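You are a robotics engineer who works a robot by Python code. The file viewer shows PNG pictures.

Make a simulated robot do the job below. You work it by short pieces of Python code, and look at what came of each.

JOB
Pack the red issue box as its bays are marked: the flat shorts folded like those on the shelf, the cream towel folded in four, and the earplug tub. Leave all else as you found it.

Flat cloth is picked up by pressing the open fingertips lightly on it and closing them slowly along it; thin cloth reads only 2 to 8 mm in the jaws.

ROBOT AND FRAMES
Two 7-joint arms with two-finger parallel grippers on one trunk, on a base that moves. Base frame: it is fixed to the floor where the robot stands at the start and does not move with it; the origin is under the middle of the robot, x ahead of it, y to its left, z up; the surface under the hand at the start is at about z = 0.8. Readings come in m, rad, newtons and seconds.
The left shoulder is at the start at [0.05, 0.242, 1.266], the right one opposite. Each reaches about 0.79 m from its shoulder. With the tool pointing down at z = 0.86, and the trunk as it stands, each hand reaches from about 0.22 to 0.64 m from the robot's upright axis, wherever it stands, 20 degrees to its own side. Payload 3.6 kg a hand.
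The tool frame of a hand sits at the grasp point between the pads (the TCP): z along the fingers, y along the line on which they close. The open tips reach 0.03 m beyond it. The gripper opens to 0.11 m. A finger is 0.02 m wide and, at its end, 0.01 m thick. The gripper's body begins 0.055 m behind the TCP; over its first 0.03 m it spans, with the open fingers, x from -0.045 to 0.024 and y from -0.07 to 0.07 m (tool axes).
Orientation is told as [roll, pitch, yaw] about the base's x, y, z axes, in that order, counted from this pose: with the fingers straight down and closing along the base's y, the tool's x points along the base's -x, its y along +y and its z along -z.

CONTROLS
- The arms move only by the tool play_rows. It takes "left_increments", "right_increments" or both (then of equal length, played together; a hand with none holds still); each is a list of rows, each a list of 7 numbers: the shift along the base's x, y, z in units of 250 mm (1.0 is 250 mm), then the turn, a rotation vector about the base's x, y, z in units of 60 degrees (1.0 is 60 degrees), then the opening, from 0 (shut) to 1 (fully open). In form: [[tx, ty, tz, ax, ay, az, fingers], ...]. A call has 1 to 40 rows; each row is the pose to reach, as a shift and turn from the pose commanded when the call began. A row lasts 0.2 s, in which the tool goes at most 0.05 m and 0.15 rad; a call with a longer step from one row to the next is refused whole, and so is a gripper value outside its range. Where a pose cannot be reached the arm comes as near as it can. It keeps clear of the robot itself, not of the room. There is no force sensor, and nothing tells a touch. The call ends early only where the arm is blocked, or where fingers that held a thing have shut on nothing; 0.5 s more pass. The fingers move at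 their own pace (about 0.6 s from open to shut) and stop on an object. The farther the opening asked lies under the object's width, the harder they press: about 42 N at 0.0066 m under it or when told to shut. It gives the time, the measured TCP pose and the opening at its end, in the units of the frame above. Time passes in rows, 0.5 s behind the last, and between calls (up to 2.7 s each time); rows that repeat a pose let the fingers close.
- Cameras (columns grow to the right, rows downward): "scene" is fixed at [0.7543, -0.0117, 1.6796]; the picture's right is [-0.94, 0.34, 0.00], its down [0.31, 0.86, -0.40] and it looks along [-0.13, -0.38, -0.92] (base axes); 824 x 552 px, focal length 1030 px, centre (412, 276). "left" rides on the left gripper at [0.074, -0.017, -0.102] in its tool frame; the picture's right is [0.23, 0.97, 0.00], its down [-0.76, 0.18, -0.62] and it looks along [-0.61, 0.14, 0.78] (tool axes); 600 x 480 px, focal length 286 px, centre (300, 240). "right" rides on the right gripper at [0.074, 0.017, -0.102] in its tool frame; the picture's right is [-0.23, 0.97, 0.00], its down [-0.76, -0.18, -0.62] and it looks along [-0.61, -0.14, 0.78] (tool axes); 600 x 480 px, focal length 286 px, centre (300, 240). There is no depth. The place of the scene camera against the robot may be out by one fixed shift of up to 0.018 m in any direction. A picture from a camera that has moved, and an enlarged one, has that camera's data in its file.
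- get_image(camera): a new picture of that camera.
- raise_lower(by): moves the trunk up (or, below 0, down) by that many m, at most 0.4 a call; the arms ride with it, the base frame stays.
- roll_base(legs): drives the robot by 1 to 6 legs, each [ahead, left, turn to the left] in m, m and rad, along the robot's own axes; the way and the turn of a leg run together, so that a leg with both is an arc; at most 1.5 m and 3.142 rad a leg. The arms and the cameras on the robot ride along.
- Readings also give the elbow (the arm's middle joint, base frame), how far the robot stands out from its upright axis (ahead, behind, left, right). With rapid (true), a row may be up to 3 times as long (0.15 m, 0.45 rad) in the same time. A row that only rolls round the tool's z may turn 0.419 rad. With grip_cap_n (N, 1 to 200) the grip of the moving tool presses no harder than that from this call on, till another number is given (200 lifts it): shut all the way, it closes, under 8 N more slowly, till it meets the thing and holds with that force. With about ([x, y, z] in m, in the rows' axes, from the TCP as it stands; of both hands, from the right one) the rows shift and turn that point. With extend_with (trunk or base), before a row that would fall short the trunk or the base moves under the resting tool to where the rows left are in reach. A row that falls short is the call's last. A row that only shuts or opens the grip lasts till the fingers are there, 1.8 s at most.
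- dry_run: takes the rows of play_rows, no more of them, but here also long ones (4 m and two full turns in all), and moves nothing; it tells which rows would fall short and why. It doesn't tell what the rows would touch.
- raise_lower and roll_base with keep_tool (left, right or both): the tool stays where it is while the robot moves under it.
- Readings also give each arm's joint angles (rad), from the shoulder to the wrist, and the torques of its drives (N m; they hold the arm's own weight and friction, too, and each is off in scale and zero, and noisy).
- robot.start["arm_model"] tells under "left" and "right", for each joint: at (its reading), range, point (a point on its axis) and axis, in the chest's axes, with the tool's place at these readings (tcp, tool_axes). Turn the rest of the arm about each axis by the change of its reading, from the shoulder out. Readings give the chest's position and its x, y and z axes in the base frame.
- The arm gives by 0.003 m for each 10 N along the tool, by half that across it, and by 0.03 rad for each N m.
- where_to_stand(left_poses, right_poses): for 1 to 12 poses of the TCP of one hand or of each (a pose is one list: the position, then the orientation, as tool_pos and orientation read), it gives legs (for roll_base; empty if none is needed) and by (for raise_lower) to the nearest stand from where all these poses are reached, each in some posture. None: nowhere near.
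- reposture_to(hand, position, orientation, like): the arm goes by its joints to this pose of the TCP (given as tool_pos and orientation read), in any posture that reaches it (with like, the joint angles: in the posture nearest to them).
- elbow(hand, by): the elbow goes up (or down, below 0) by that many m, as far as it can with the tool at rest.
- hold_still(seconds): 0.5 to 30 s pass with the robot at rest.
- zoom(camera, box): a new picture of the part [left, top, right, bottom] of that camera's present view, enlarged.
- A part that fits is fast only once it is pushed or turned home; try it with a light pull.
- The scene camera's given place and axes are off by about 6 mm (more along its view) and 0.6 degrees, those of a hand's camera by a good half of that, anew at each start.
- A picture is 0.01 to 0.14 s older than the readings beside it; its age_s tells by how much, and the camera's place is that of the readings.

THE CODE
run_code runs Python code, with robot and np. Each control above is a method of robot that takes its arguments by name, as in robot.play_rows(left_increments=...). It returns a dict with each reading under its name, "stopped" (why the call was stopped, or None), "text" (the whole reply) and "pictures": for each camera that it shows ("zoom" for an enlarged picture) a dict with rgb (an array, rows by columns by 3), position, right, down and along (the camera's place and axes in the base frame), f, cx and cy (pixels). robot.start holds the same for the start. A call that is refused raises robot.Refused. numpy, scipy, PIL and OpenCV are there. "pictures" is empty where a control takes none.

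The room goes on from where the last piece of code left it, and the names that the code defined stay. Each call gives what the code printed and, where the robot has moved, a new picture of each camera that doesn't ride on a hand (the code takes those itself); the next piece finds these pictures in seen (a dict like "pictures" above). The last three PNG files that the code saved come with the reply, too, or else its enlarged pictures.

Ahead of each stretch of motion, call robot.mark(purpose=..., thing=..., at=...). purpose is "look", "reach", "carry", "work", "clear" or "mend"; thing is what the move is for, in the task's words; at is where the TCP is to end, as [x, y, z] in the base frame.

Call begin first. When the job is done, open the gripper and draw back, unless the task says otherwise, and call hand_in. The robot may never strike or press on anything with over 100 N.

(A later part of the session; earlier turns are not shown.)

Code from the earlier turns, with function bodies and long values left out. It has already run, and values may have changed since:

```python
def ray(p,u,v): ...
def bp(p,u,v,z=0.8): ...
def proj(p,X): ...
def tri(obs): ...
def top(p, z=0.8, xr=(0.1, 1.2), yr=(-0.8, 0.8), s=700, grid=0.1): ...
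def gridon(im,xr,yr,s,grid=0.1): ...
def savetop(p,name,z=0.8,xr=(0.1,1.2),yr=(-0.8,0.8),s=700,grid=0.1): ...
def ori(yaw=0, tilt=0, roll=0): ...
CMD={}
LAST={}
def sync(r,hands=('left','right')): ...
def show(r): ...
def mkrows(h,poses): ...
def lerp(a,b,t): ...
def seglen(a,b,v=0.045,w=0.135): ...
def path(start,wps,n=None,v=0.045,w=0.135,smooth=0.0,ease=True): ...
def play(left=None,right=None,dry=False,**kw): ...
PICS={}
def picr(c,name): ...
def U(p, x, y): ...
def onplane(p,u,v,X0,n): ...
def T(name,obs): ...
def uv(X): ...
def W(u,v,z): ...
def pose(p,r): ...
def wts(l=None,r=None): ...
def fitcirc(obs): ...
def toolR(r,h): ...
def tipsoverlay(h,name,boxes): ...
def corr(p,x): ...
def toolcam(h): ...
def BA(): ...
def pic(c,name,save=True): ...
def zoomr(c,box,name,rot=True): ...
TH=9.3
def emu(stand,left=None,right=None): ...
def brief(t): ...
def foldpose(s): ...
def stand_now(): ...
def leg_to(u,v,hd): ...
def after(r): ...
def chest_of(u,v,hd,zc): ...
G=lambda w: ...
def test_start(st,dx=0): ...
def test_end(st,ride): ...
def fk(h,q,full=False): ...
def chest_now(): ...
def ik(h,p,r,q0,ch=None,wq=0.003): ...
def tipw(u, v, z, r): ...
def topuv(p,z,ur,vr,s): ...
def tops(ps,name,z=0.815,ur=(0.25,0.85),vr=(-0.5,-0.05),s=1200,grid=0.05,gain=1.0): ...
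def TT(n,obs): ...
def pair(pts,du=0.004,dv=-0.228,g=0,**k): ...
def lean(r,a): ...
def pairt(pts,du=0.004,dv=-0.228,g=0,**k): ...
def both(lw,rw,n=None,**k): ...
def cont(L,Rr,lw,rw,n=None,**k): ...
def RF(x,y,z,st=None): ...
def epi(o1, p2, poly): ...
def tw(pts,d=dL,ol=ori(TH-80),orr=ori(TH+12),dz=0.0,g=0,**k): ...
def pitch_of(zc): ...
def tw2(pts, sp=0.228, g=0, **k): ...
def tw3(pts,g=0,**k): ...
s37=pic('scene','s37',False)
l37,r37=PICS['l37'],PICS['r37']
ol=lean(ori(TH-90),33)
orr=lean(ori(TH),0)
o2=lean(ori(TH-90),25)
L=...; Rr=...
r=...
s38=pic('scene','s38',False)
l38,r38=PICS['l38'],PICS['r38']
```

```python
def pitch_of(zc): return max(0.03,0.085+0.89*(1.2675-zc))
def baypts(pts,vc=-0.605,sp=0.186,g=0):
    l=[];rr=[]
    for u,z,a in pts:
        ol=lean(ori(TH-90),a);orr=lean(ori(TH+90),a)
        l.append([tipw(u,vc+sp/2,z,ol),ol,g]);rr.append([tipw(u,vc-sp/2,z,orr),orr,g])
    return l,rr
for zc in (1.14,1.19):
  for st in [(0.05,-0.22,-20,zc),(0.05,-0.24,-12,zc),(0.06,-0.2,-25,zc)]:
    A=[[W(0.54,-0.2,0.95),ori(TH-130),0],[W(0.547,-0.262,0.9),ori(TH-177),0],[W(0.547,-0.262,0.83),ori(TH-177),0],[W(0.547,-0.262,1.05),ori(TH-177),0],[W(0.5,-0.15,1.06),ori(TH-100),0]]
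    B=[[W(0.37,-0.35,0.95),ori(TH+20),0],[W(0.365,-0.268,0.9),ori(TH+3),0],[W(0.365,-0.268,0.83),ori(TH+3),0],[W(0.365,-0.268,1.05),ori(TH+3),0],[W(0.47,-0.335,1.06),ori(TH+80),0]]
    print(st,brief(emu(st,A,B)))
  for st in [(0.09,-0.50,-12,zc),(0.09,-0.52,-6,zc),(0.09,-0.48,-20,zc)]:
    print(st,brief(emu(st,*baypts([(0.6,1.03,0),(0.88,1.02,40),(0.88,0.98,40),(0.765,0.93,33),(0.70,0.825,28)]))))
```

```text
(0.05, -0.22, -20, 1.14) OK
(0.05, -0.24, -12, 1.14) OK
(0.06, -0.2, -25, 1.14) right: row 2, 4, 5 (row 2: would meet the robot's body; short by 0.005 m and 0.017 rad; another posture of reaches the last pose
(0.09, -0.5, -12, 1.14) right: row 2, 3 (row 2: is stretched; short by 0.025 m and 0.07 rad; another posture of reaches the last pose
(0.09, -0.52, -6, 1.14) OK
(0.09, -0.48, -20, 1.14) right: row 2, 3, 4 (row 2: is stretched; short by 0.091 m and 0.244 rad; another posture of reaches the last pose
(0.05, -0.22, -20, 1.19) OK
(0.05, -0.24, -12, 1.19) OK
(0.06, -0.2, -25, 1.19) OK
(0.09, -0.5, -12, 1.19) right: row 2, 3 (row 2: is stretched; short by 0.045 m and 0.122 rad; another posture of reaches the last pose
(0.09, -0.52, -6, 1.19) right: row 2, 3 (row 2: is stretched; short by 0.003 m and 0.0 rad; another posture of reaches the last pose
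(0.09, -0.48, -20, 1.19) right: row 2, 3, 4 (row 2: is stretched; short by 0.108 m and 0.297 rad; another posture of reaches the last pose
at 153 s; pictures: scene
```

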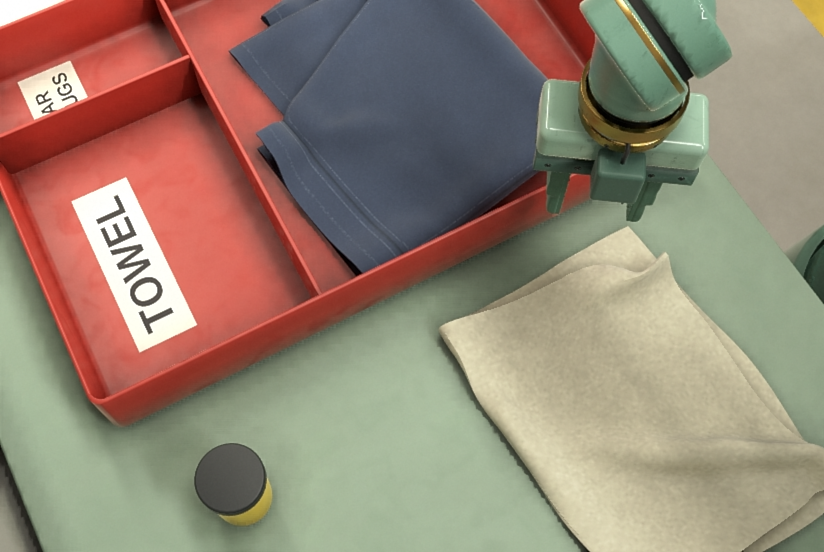

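```python
print(stand_now())
for h in CMD: print(h, uv(CMD[h][0]), CMD[h][2])
ps=picr('scene','s0'); pl=picr('left','l0'); pr=picr('right','r0')
```

```text
<lambda> (w)
[ 0.0028 -0.2424 -0.2473]
left [ 0.36 -0.13  0.97] 0.4545454545454546
right [ 0.44 -0.4   0.98] 0.4545454545454546
at 153 s; pictures: s0.png, l0.png, r0.png
```

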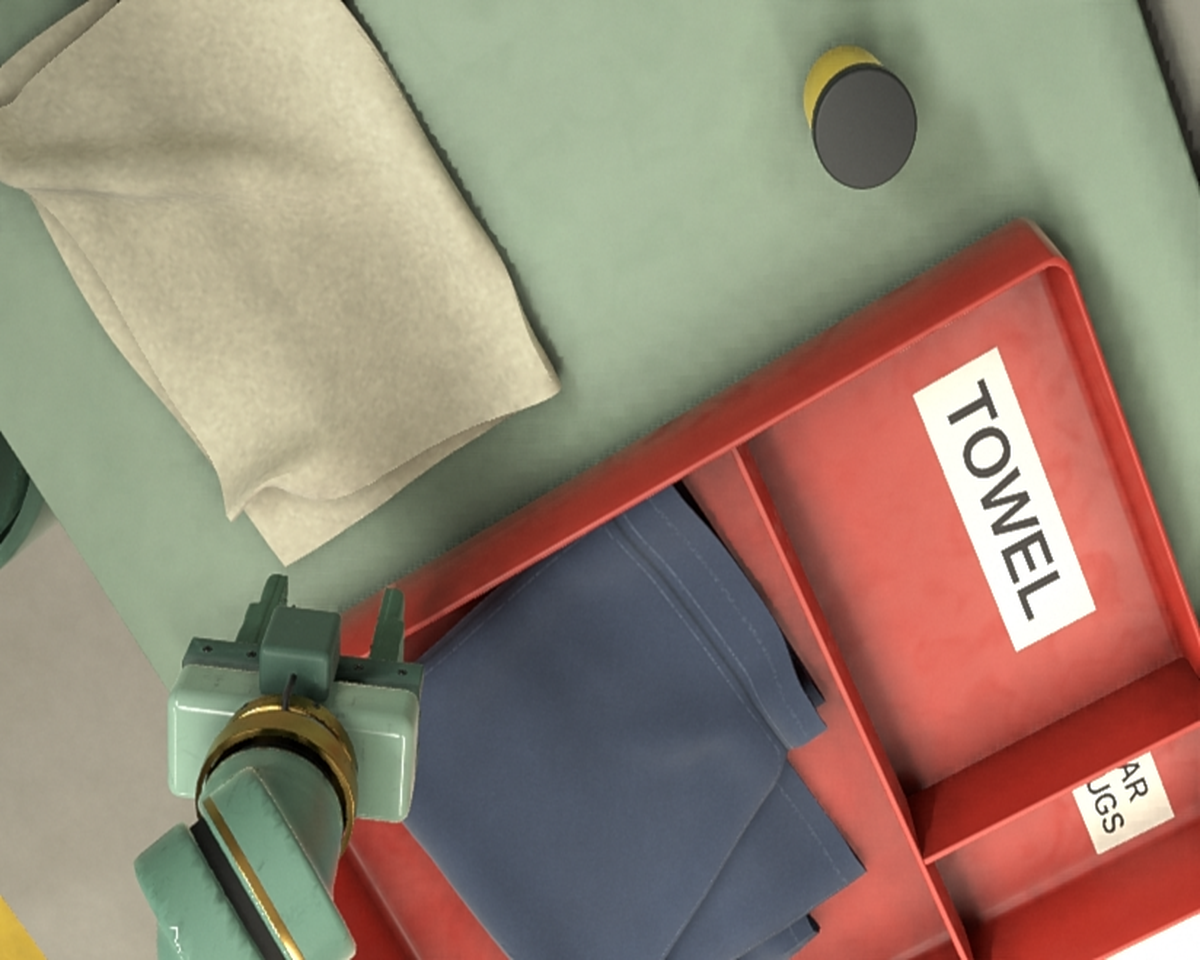

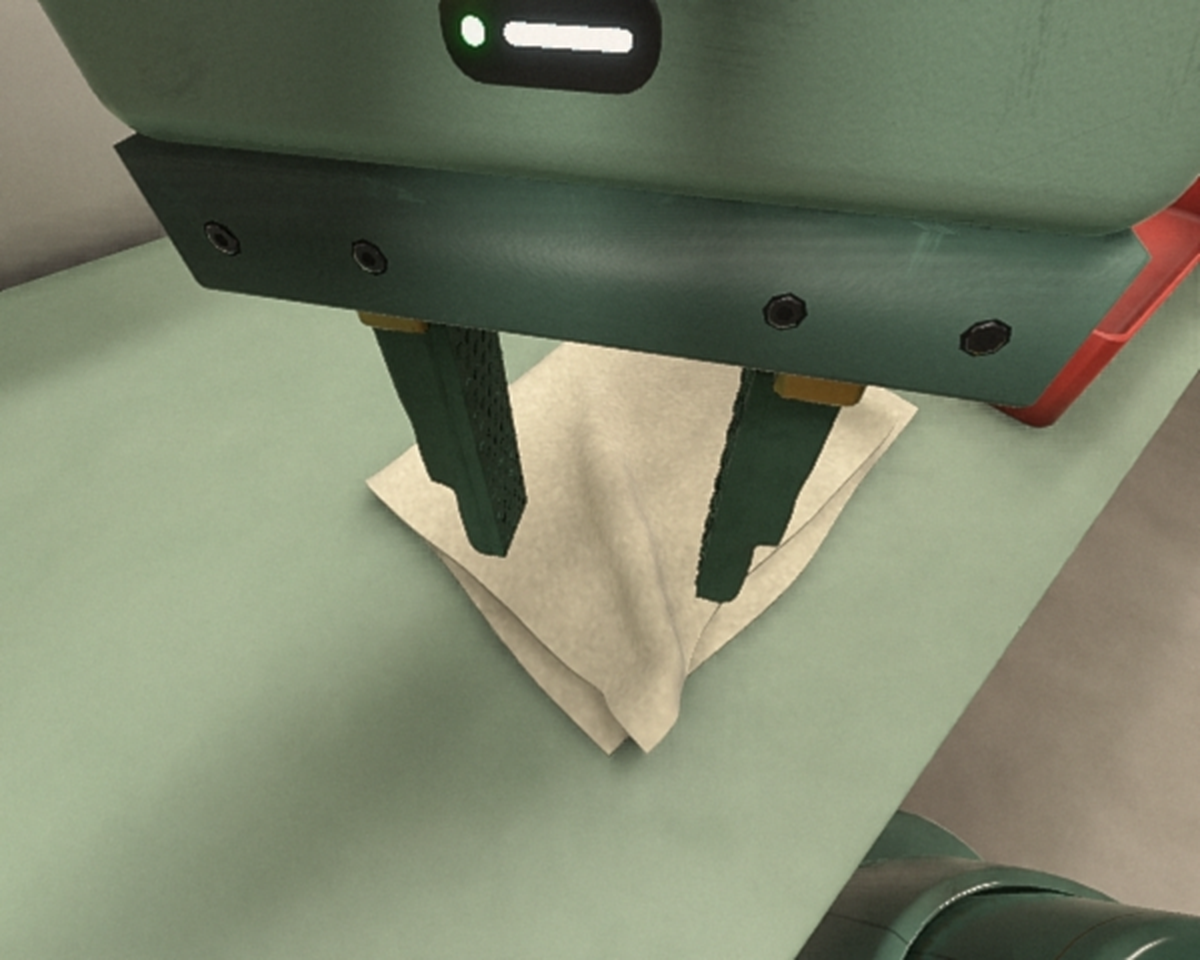

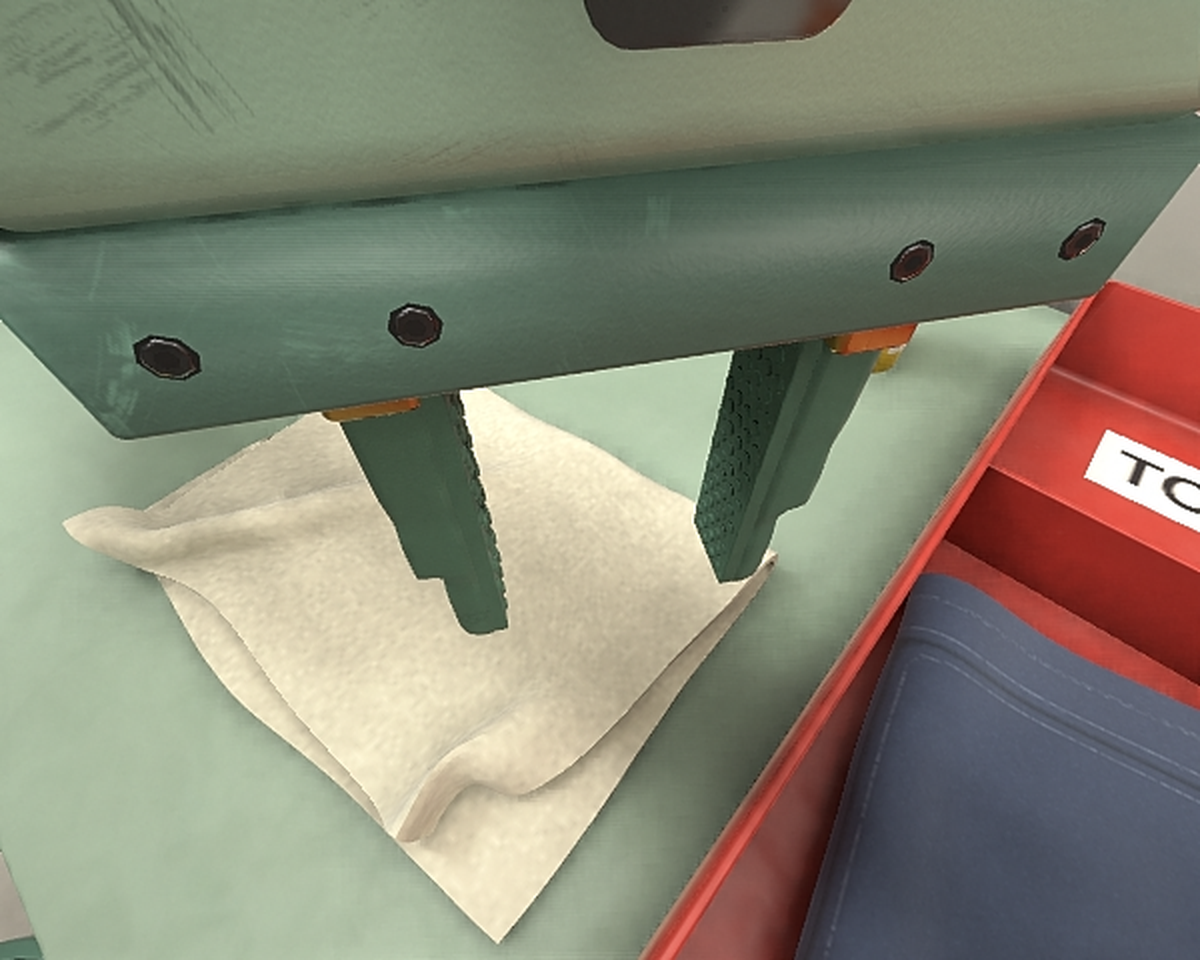

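```python
tops([ps,pl,pr],'t.png',z=0.808,ur=(0.28,0.62),vr=(-0.47,-0.07),s=1400)
print(LAST['text'])
```

```text
clock: 153.5
left_tool_pos: [0.3761, -0.0716, 0.971]
left_orientation: [0.002, 0.0, -0.796]
left_gripper_width: 0.049
left_joint angles: [1.143, 0.56, -1.679, 1.874, 1.567, -1.632, 0.92]
left_joint torques: [13.33, -0.63, 3.67, 2.05, -0.3, 0.03, 0.13]
left_elbow: [0.257, 0.182, 1.2331]
right_tool_pos: [0.4987, -0.3243, 0.9801]
right_orientation: [-0.002, -0.003, 1.126]
right_gripper_width: 0.0506
right_joint angles: [1.436, 0.539, -1.957, 1.621, 1.745, -1.307, 0.557]
right_joint torques: [15.86, 0.02, 4.91, 0.12, -0.1, -0.01, -0.05]
right_elbow: [0.405, -0.565, 1.3029]
left joints allow a turn about the tool's z of: [3.84, -2.094]
right joints allow a turn about the tool's z of: [2.443, -3.491]
trunk travel left (down, up): [-0.476, 0.287]
robot x, y, heading: [0.0419, -0.2388, 0.158]
stands out: [0.5, 0.29, 0.44, 0.45]
chest position: [0.0534, -0.2383, 1.3622]
chest axes: [[0.9865, 0.1595, -0.0366], [-0.1596, 0.9872, 0.0], [0.0361, 0.0058, 0.9993]]
at 153 s; pictures: t.png
```

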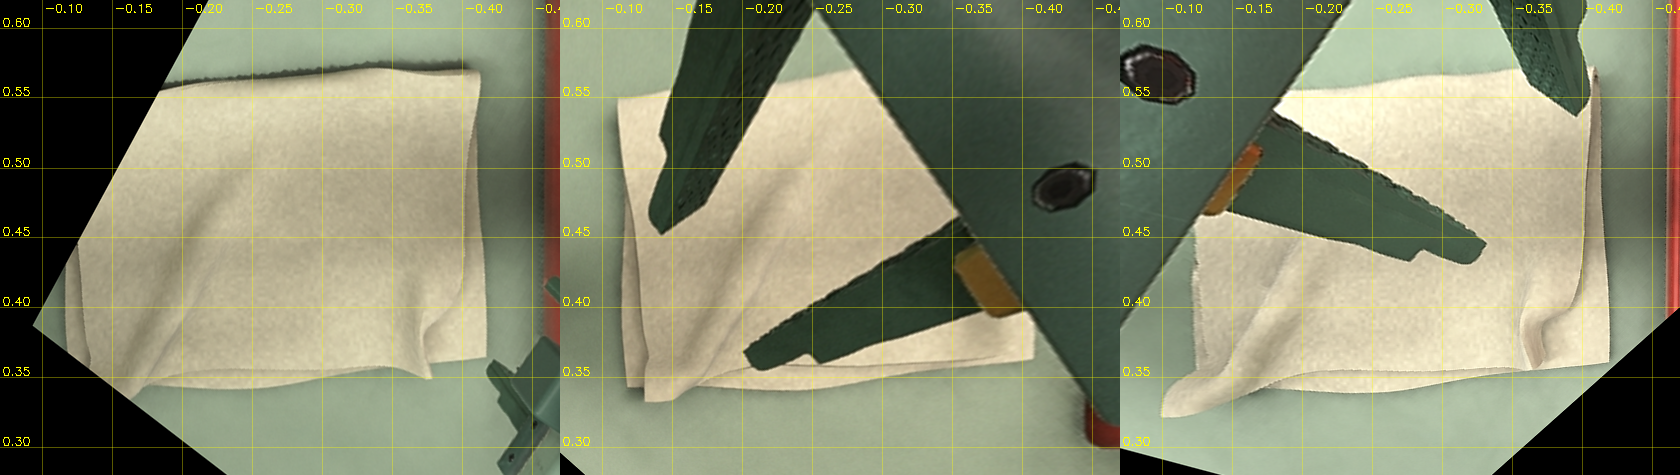

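```python
oL=ori(TH-177); oR=ori(TH+3)
gL=(0.547,-0.261); gR=(0.367,-0.267)
def pairturn(c,half,a,z,g=0):
    # a: direction (deg in table frame) from right hand to left hand
    d=np.array([np.cos(np.radians(a)),np.sin(np.radians(a))])*half
    return [W(c[0]+d[0],c[1]+d[1],z),ori(TH+a-180),g],[W(c[0]-d[0],c[1]-d[1],z),ori(TH+a),g]
for zc in (1.14,1.17,1.2):
  for st in [(0.05,-0.24,-12),(0.05,-0.27,-12),(0.07,-0.27,-12)]:
    A=[[W(0.42,-0.205,0.97),ori(TH-67),.5],[W(0.53,-0.24,0.93),ori(TH-150),.5],[W(*gL,0.88),oL,.5],[W(*gL,0.83),oL,.5],[W(*gL,1.0),oL,0]]
    B=[[W(0.445,-0.485,0.98),ori(TH+43),.5],[W(0.37,-0.33,0.93),ori(TH+10),.5],[W(*gR,0.88),oR,.5],[W(*gR,0.83),oR,.5],[W(*gR,1.0),oR,0]]
    for a in (25,45,70,90):
        l,r=pairturn((0.457,-0.264),0.09,a,1.04); A.append(l);B.append(r)
    print(zc,st,brief(emu((*st,zc),A,B)))
```

```text
1.14 (0.05, -0.24, -12) OK
1.14 (0.05, -0.27, -12) OK
1.14 (0.07, -0.27, -12) right: row 2, 3, 4, 5, 6 (row 2: would meet the robot's body; short by 0.01 m and 0.035 rad; another posture of reaches the last pose
1.17 (0.05, -0.24, -12) OK
1.17 (0.05, -0.27, -12) OK
1.17 (0.07, -0.27, -12) right: row 3, 4, 5, 6 (row 3: would meet the robot's body; short by 0.079 m and 0.122 rad; another posture of reaches the last pose
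1.2 (0.05, -0.24, -12) OK
1.2 (0.05, -0.27, -12) OK
1.2 (0.07, -0.27, -12) right: row 5, 6, 7 (row 5: would meet the robot's body; short by 0.082 m and 0.0 rad; another posture of reaches the last pose
at 153 s; pictures: scene
```

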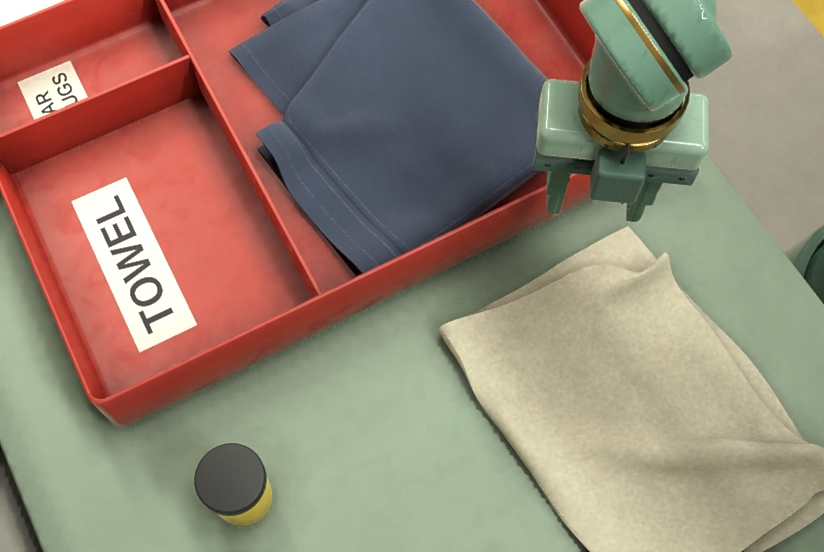

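```python
robot.mark(purpose='reach',thing='the cream towel',at=list(W(*gL,0.834)))
r=after(robot.raise_lower(by=-0.215,keep_tool='both'))
print(LAST['chest position'])
if not r.get('stopped'):
    r=after(robot.roll_base(legs=[leg_to(0.045,-0.25,-12)]))
print(LAST['text'])
```

```text
stopped: None clock 157.3
  left [0.3762, -0.0717, 0.9712] [  0.   -0.1 -45.9] w 0.049 cmd [ 0.3762 -0.0717  0.9712] elb [0.3261, 0.2141, 1.162] q [1.822, 0.632, -1.573, 2.292, 2.244, -1.899, 1.307]
  right [0.4986, -0.324, 0.9806] [-0.1 -0.1 64.3] w 0.0506 cmd [ 0.4986 -0.324   0.9806] elb [0.4351, -0.6029, 1.2181] q [2.08, 0.698, -1.866, 2.044, 2.255, -1.662, 0.831]
  base [0.0419, -0.2388, 0.158] chest [0.106, -0.2298, 1.1477] [-0.261, 0.502]
  stand [ 0.0028 -0.2424 -0.2473] L [ 0.36  -0.132  0.971] R [ 0.44  -0.4    0.981] [0.5, 0.29, 0.46, 0.49]
[0.106, -0.2298, 1.1477]
stopped: None clock 158.7
  left [0.4466, -0.1445, 0.971] [ -0.1  -0.1 -57.6] w 0.049 cmd [ 0.4466 -0.1445  0.971 ] elb [0.455, 0.1449, 1.1621] q [1.822, 0.632, -1.573, 2.292, 2.244, -1.899, 1.307]
  right [0.5149, -0.4164, 0.9801] [-0.1 -0.1 52.6] w 0.0506 cmd [ 0.5149 -0.4164  0.9801] elb [0.397, -0.6769, 1.2181] q [2.079, 0.7, -1.866, 2.044, 2.253, -1.66, 0.831]
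  base [0.0802, -0.239, -0.042] chest [0.1503, -0.2443, 1.1476] [-0.261, 0.502]
  stand [  0.0405  -0.2488 -11.7064] L [ 0.417 -0.215  0.971] R [ 0.441 -0.494  0.98 ] [0.5, 0.33, 0.46, 0.49]
clock: 158.7
left_tool_pos: [0.4466, -0.1445, 0.971]
left_orientation: [-0.002, -0.002, -1.005]
left_gripper_width: 0.049
left_joint angles: [1.822, 0.632, -1.573, 2.292, 2.244, -1.899, 1.307]
left_joint torques: [12.27, -0.45, 3.84, -0.63, -0.24, 0.01, 0.16]
left_elbow: [0.455, 0.1449, 1.1621]
right_tool_pos: [0.5149, -0.4164, 0.9801]
right_orientation: [-0.002, -0.002, 0.918]
right_gripper_width: 0.0506
right_joint angles: [2.079, 0.7, -1.866, 2.044, 2.253, -1.66, 0.831]
right_joint torques: [13.76, -1.34, 5.1, -2.01, -0.09, -0.02, -0.04]
right_elbow: [0.397, -0.6769, 1.2181]
trunk travel left (down, up): [-0.261, 0.502]
robot x, y, heading: [0.0802, -0.239, -0.042]
stands out: [0.5, 0.33, 0.46, 0.49]
chest position: [0.1503, -0.2443, 1.1476]
chest axes: [[0.9818, -0.0434, -0.185], [0.0442, 0.999, -0.0001], [0.1848, -0.008, 0.9827]]
at 159 s; pictures: scene
```

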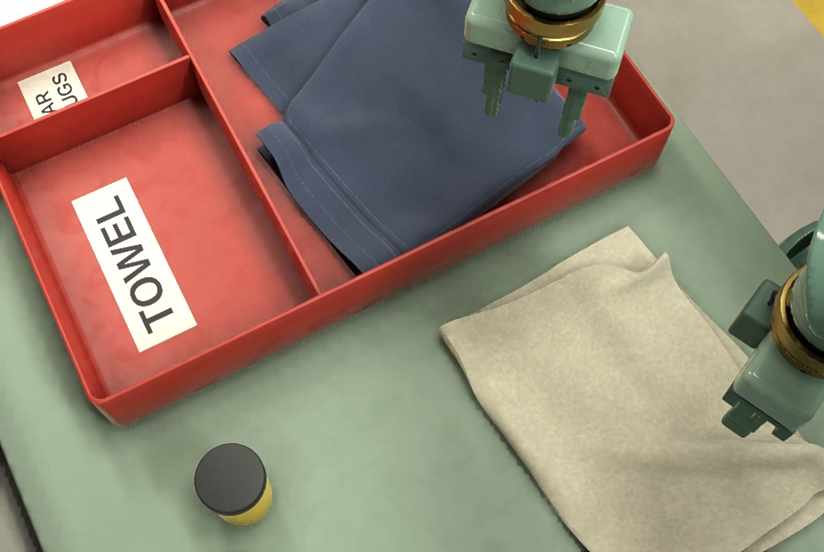

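```python
g=G(0.058)
L,Rr=both([[W(0.53,-0.235,0.94),ori(TH-140),g],[W(*gL,0.875),oL,g]],[[W(0.385,-0.40,0.96),ori(TH+25),g],[W(*gR,0.90),oR,g],[W(*gR,0.875),oR,g]],smooth=1.5)
print(len(L))
r=play(L,Rr,dry=True)
if 'every row' in r['text']:
    robot.mark(purpose='reach',thing='the cream towel',at=list(W(*gL,0.834)))
    r=play(L,Rr)
    pl=picr('left','l1'); pr=picr('right','r1'); ps=pic('scene','s1',False)
    tops([ps,pl,pr],'t.png',z=0.808,ur=(0.28,0.62),vr=(-0.47,-0.07),s=1400)
```

```text
17
every row is in reach
stopped: None clock 162.5
  left [0.5819, -0.1695, 0.8746] [-1.000e-01  0.000e+00 -1.676e+02] w 0.0579 cmd [ 0.582  -0.1692  0.875 ] elb [0.4511, 0.0829, 1.012] q [1.262, 0.405, -1.168, 1.695, 1.948, -2.26, -0.922]
  right [0.4052, -0.2037, 0.8749] [ 0.   0.1 12.3] w 0.0574 cmd [ 0.4053 -0.2042  0.875 ] elb [0.4641, -0.4499, 1.205] q [1.998, -0.075, -2.014, 1.962, 1.977, -1.244, 2.053]
  base [0.0801, -0.239, -0.042] chest [0.1506, -0.2442, 1.1471] [-0.261, 0.502]
at 162 s; pictures: scene, l1.png, r1.png, t.png
```

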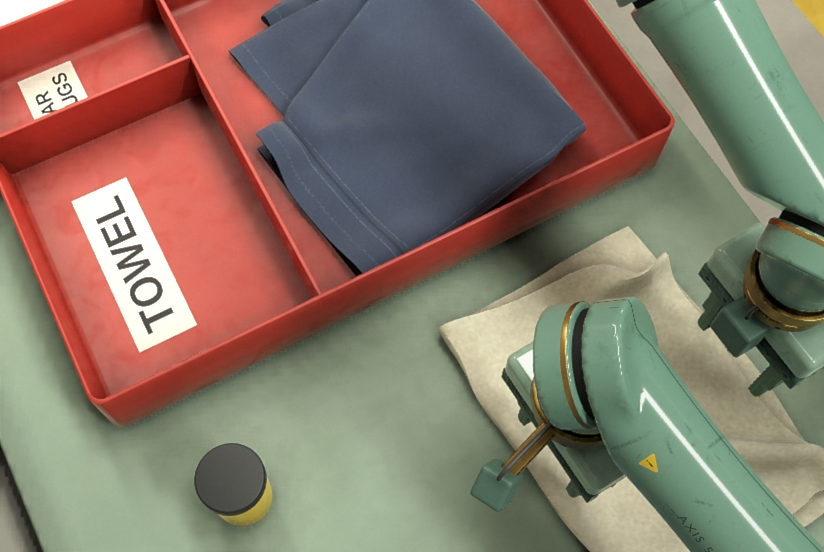

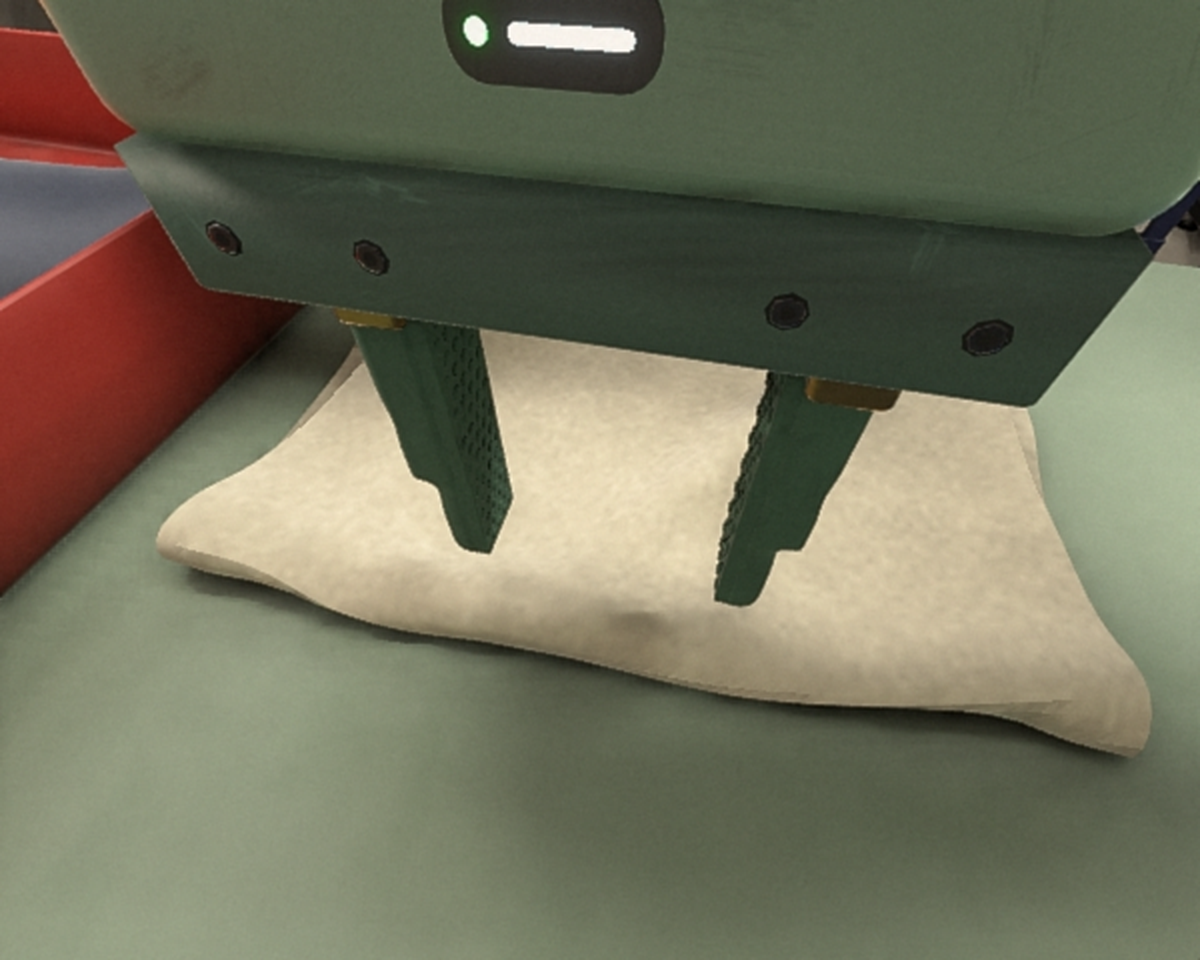

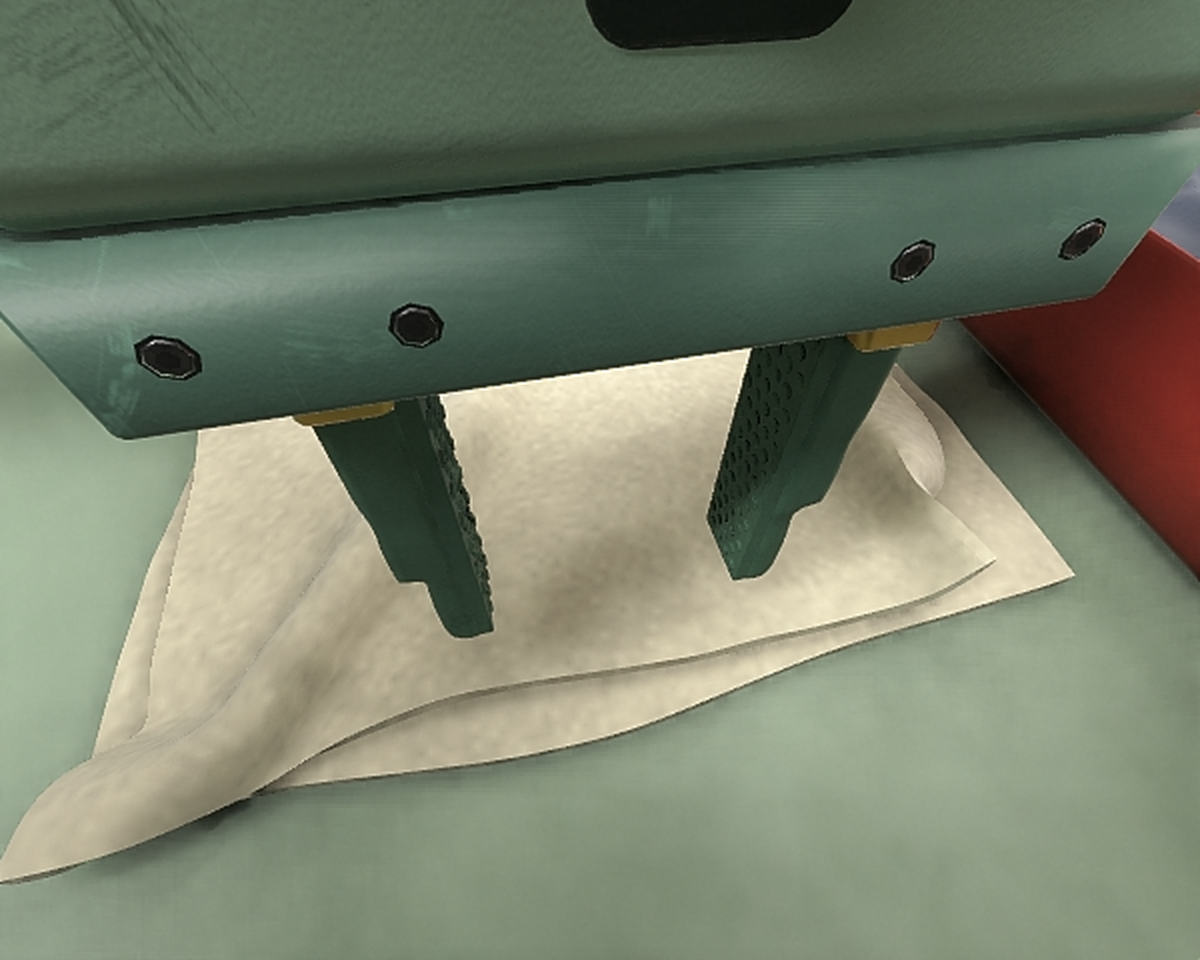

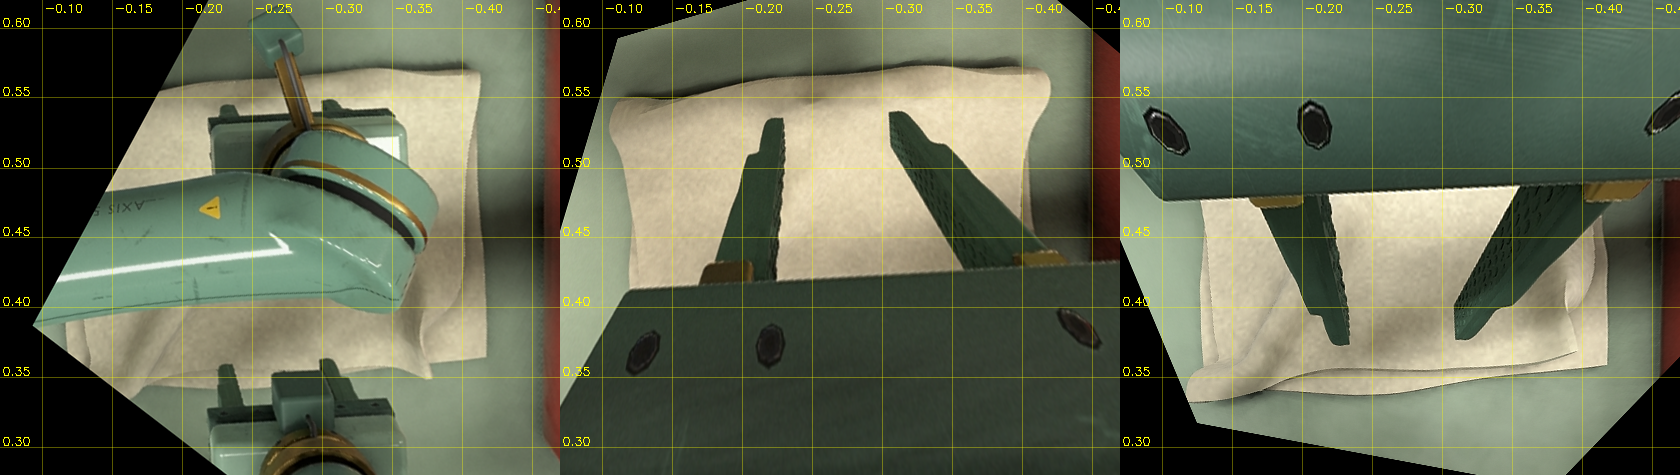

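```python
robot.mark(purpose='reach',thing='the cream towel',at=list(W(*gL,0.832)))
gR=(0.368,-0.268)
L,Rr=both([[W(*gL,0.832),oL,g]],[[W(*gR,0.832),oR,g]],n=5)
r=play(L,Rr)
pl=picr('left','l1'); pr=picr('right','r1')
```

```text
stopped: None clock 164.0
  left [0.5813, -0.1695, 0.8359] [   0.3    0.  -167.7] w 0.0579 cmd [ 0.582  -0.1692  0.832 ] elb [0.436, 0.0779, 0.9828] q [1.147, 0.384, -1.126, 1.651, 1.799, -2.21, -1.021]
  right [0.4062, -0.2048, 0.8352] [ 0.  -0.3 12.4] w 0.0574 cmd [ 0.4065 -0.205   0.832 ] elb [0.468, -0.444, 1.176] q [1.908, -0.099, -2.086, 1.916, 1.862, -1.203, 2.058]
  base [0.0801, -0.239, -0.042] chest [0.149, -0.2444, 1.1475] [-0.261, 0.502]
at 164 s; pictures: scene, l1.png, r1.png
```

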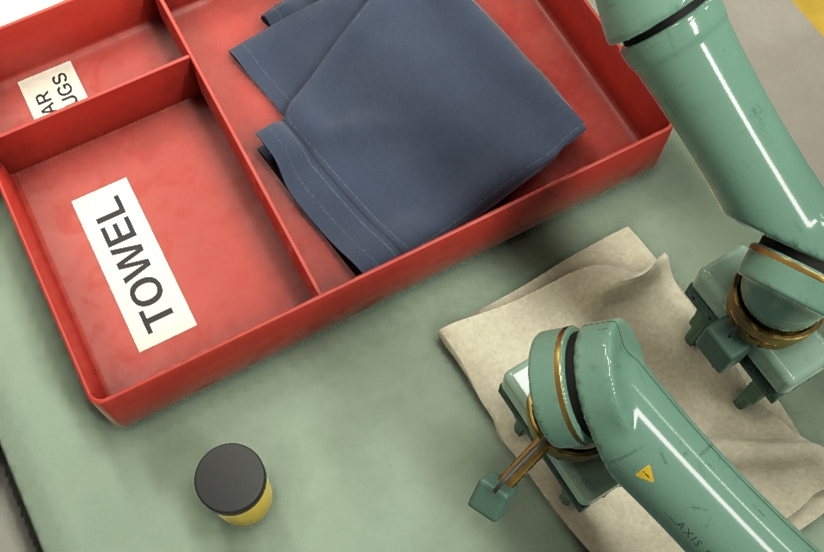

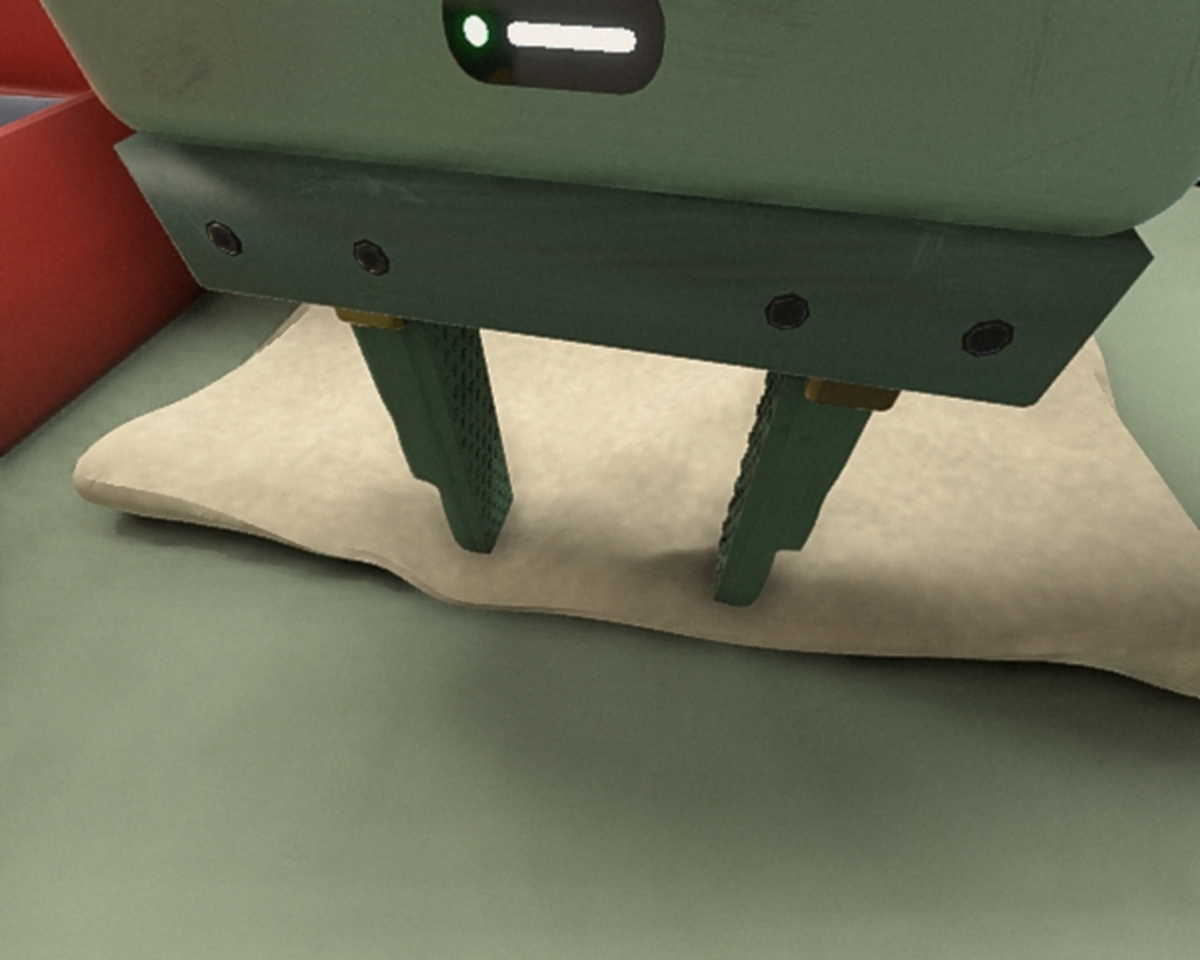

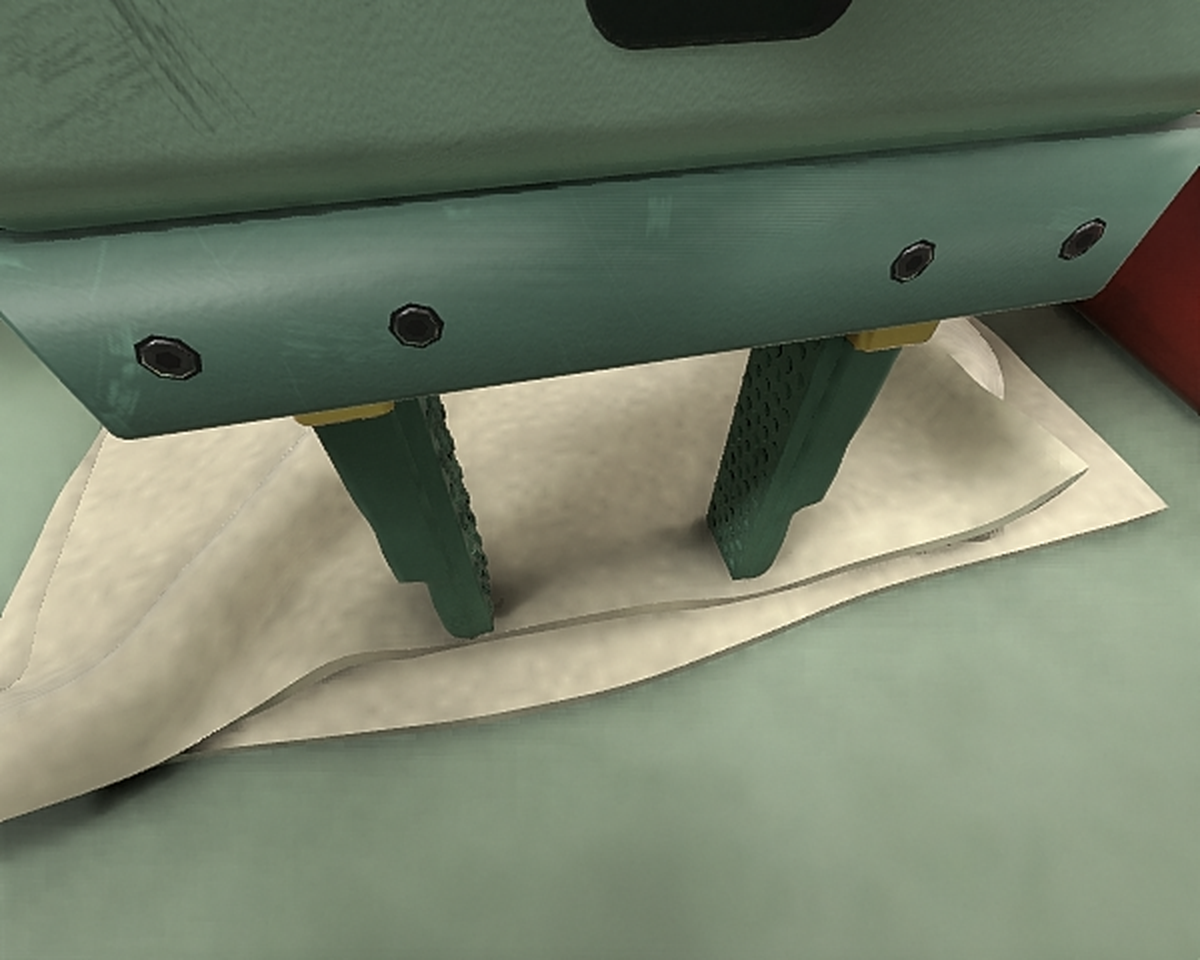

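```python
robot.mark(purpose='work',thing='the cream towel',at=list(W(*gL,0.832)))
gs=list(np.linspace(g,0,11)[1:])+[0]
L=[[W(*gL,0.8315),oL,x] for x in gs]; Rr=[[W(*gR,0.8312),oR,x] for x in gs]
r=play(L,Rr)
pl=picr('left','l1'); pr=picr('right','r1')
```

```text
stopped: None clock 166.9
  left [0.582, -0.1697, 0.8356] [ 1.000e-01  1.000e-01 -1.678e+02] w 0.0082 cmd [ 0.582  -0.1692  0.8315] elb [0.436, 0.077, 0.9828] q [1.145, 0.382, -1.126, 1.646, 1.792, -2.208, -1.026]
  right [0.4067, -0.2048, 0.8349] [ 0.  -0.2 12.6] w 0.011 cmd [ 0.4065 -0.205   0.8312] elb [0.4678, -0.446, 1.1722] q [1.888, -0.091, -2.075, 1.911, 1.861, -1.223, 2.058]
  base [0.0801, -0.239, -0.042] chest [0.1491, -0.2446, 1.1484] [-0.261, 0.502]
at 167 s; pictures: scene, l1.png, r1.png
```

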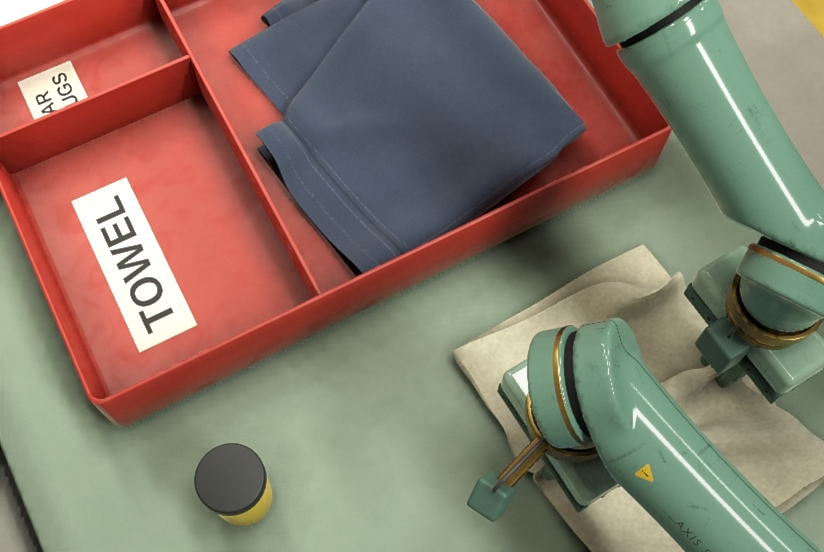

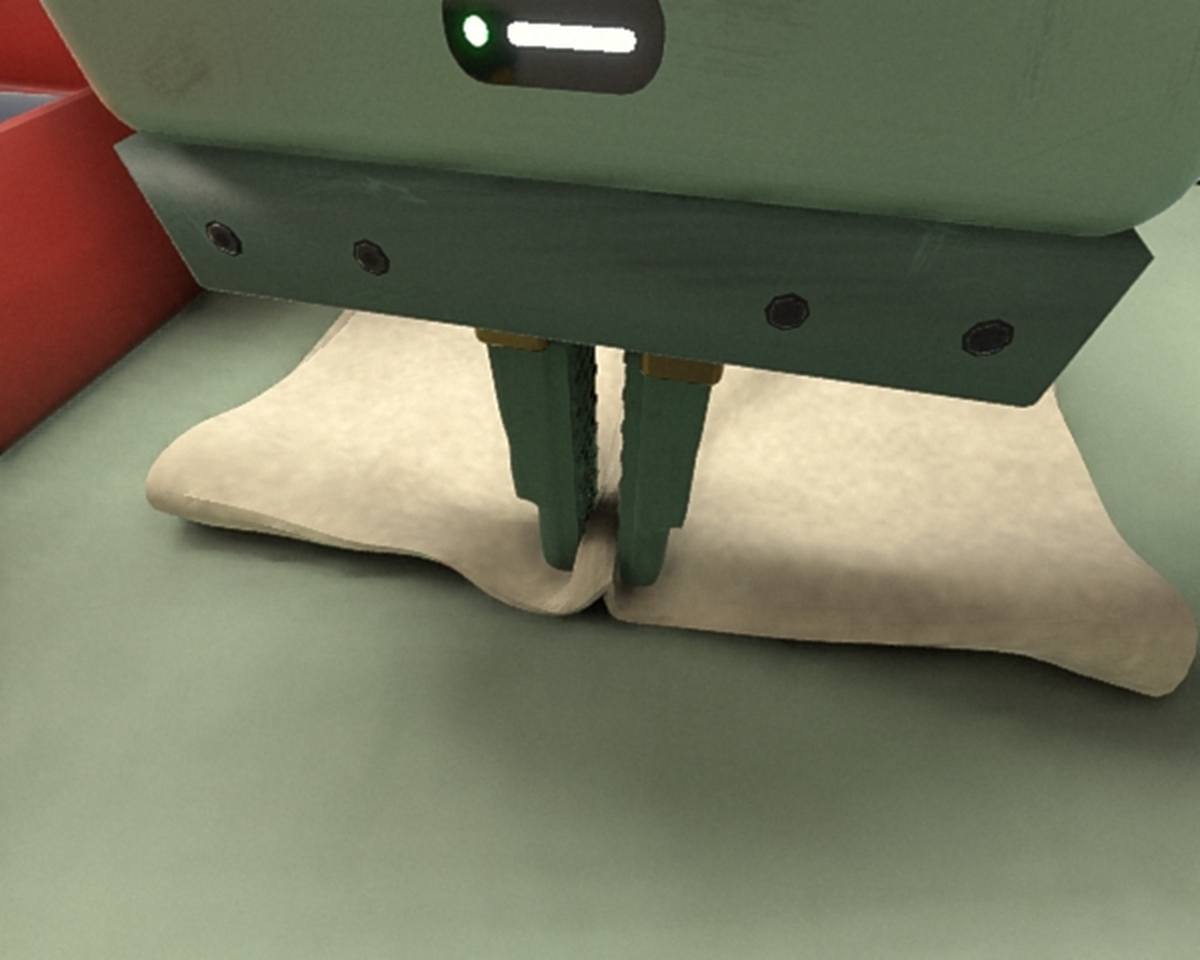

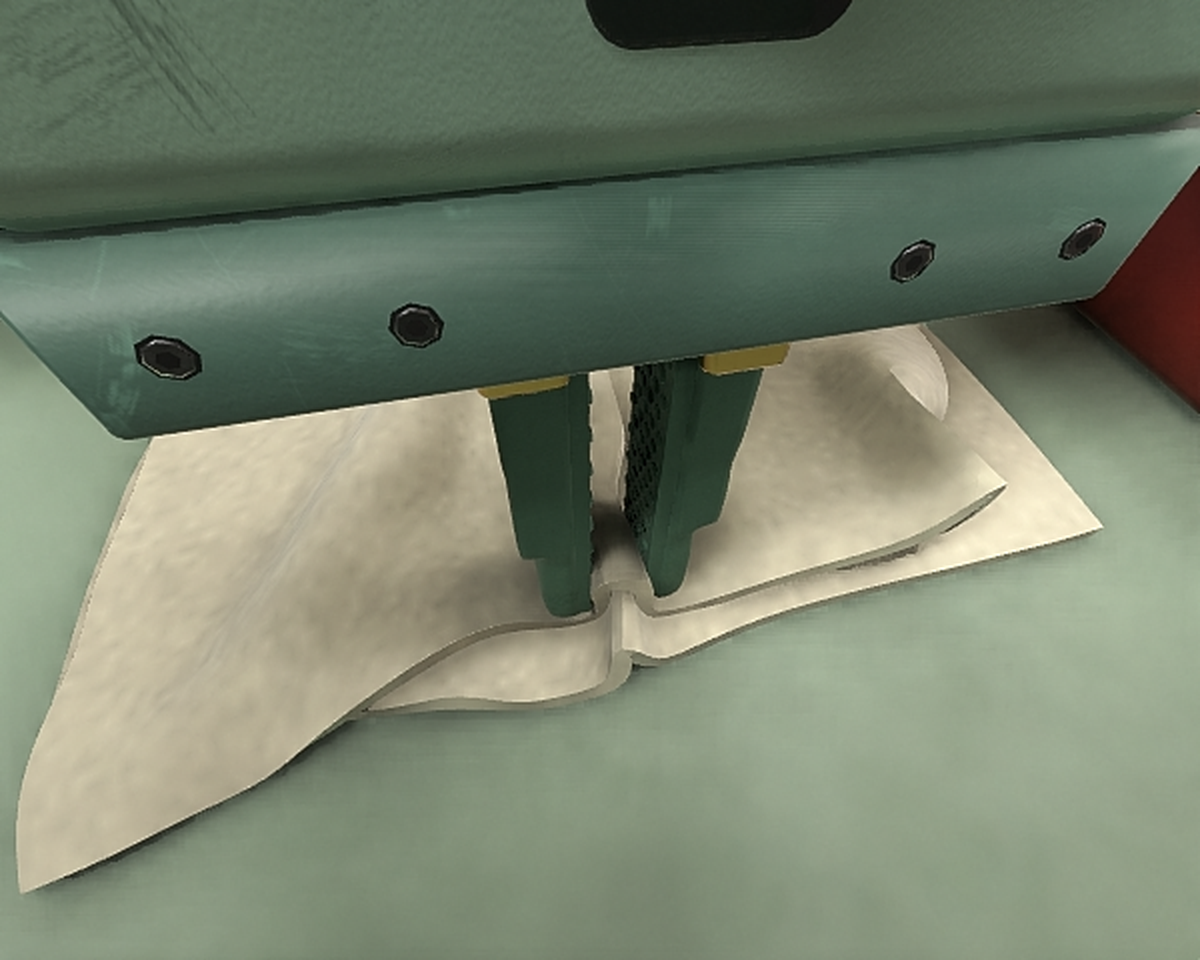

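```python
c0=np.array([(gL[0]+gR[0])/2,(gL[1]+gR[1])/2]); half=np.hypot(gL[0]-gR[0],gL[1]-gR[1])/2; a0=np.degrees(np.arctan2(gL[1]-gR[1],gL[0]-gR[0])); print(c0,half,a0)
c1=np.array([0.53,-0.383])
L,Rr=both([[W(*gL,0.96),oL,0]],[[W(*gR,0.96),oR,0]],n=7,ease=False)
N=16
for i in range(1,N+1):
    t=i/N; s=t*t*(3-2*t)
    z=0.96+0.105*(1-(1-t)**2.5)
    sc=np.clip((t-0.15)/0.85,0,1); sc=sc*sc*(3-2*sc)
    s2=0.5*s+0.5*t
    l,rr=pairturn(c0+(c1-c0)*sc,half+0.001*t,a0+(84.3-a0)*s2,z)
    L.append(l);Rr.append(rr)
r=play(L,Rr,dry=True)
if 'every row' in r['text']:
    robot.mark(purpose='work',thing='the cream towel',at=list(L[-1][0]))
    r=play(L,Rr)
    pl=picr('left','l1'); pr=picr('right','r1')
```

```text
[ 0.4575 -0.2645] 0.08956840960963862 2.2394759379518794
every row is in reach
stopped: None clock 172.0
  left [0.5794, -0.203, 1.0648] [  0.1  -0.2 -86.3] w 0.0074 cmd [ 0.5792 -0.2019  1.065 ] elb [0.4749, 0.0662, 1.222] q [2.016, 0.36, -1.56, 1.607, 2.499, -2.037, 0.48]
  right [0.5915, -0.3819, 1.0641] [ 0.2  0.  93.8] w 0.009 cmd [ 0.5906 -0.3827  1.065 ] elb [0.436, -0.6211, 1.2021] q [1.953, 0.492, -1.491, 1.609, 2.505, -2.157, 0.209]
  base [0.0801, -0.239, -0.042] chest [0.1508, -0.2442, 1.1475] [-0.261, 0.502]
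at 173 s; pictures: scene, l1.png, r1.png
```

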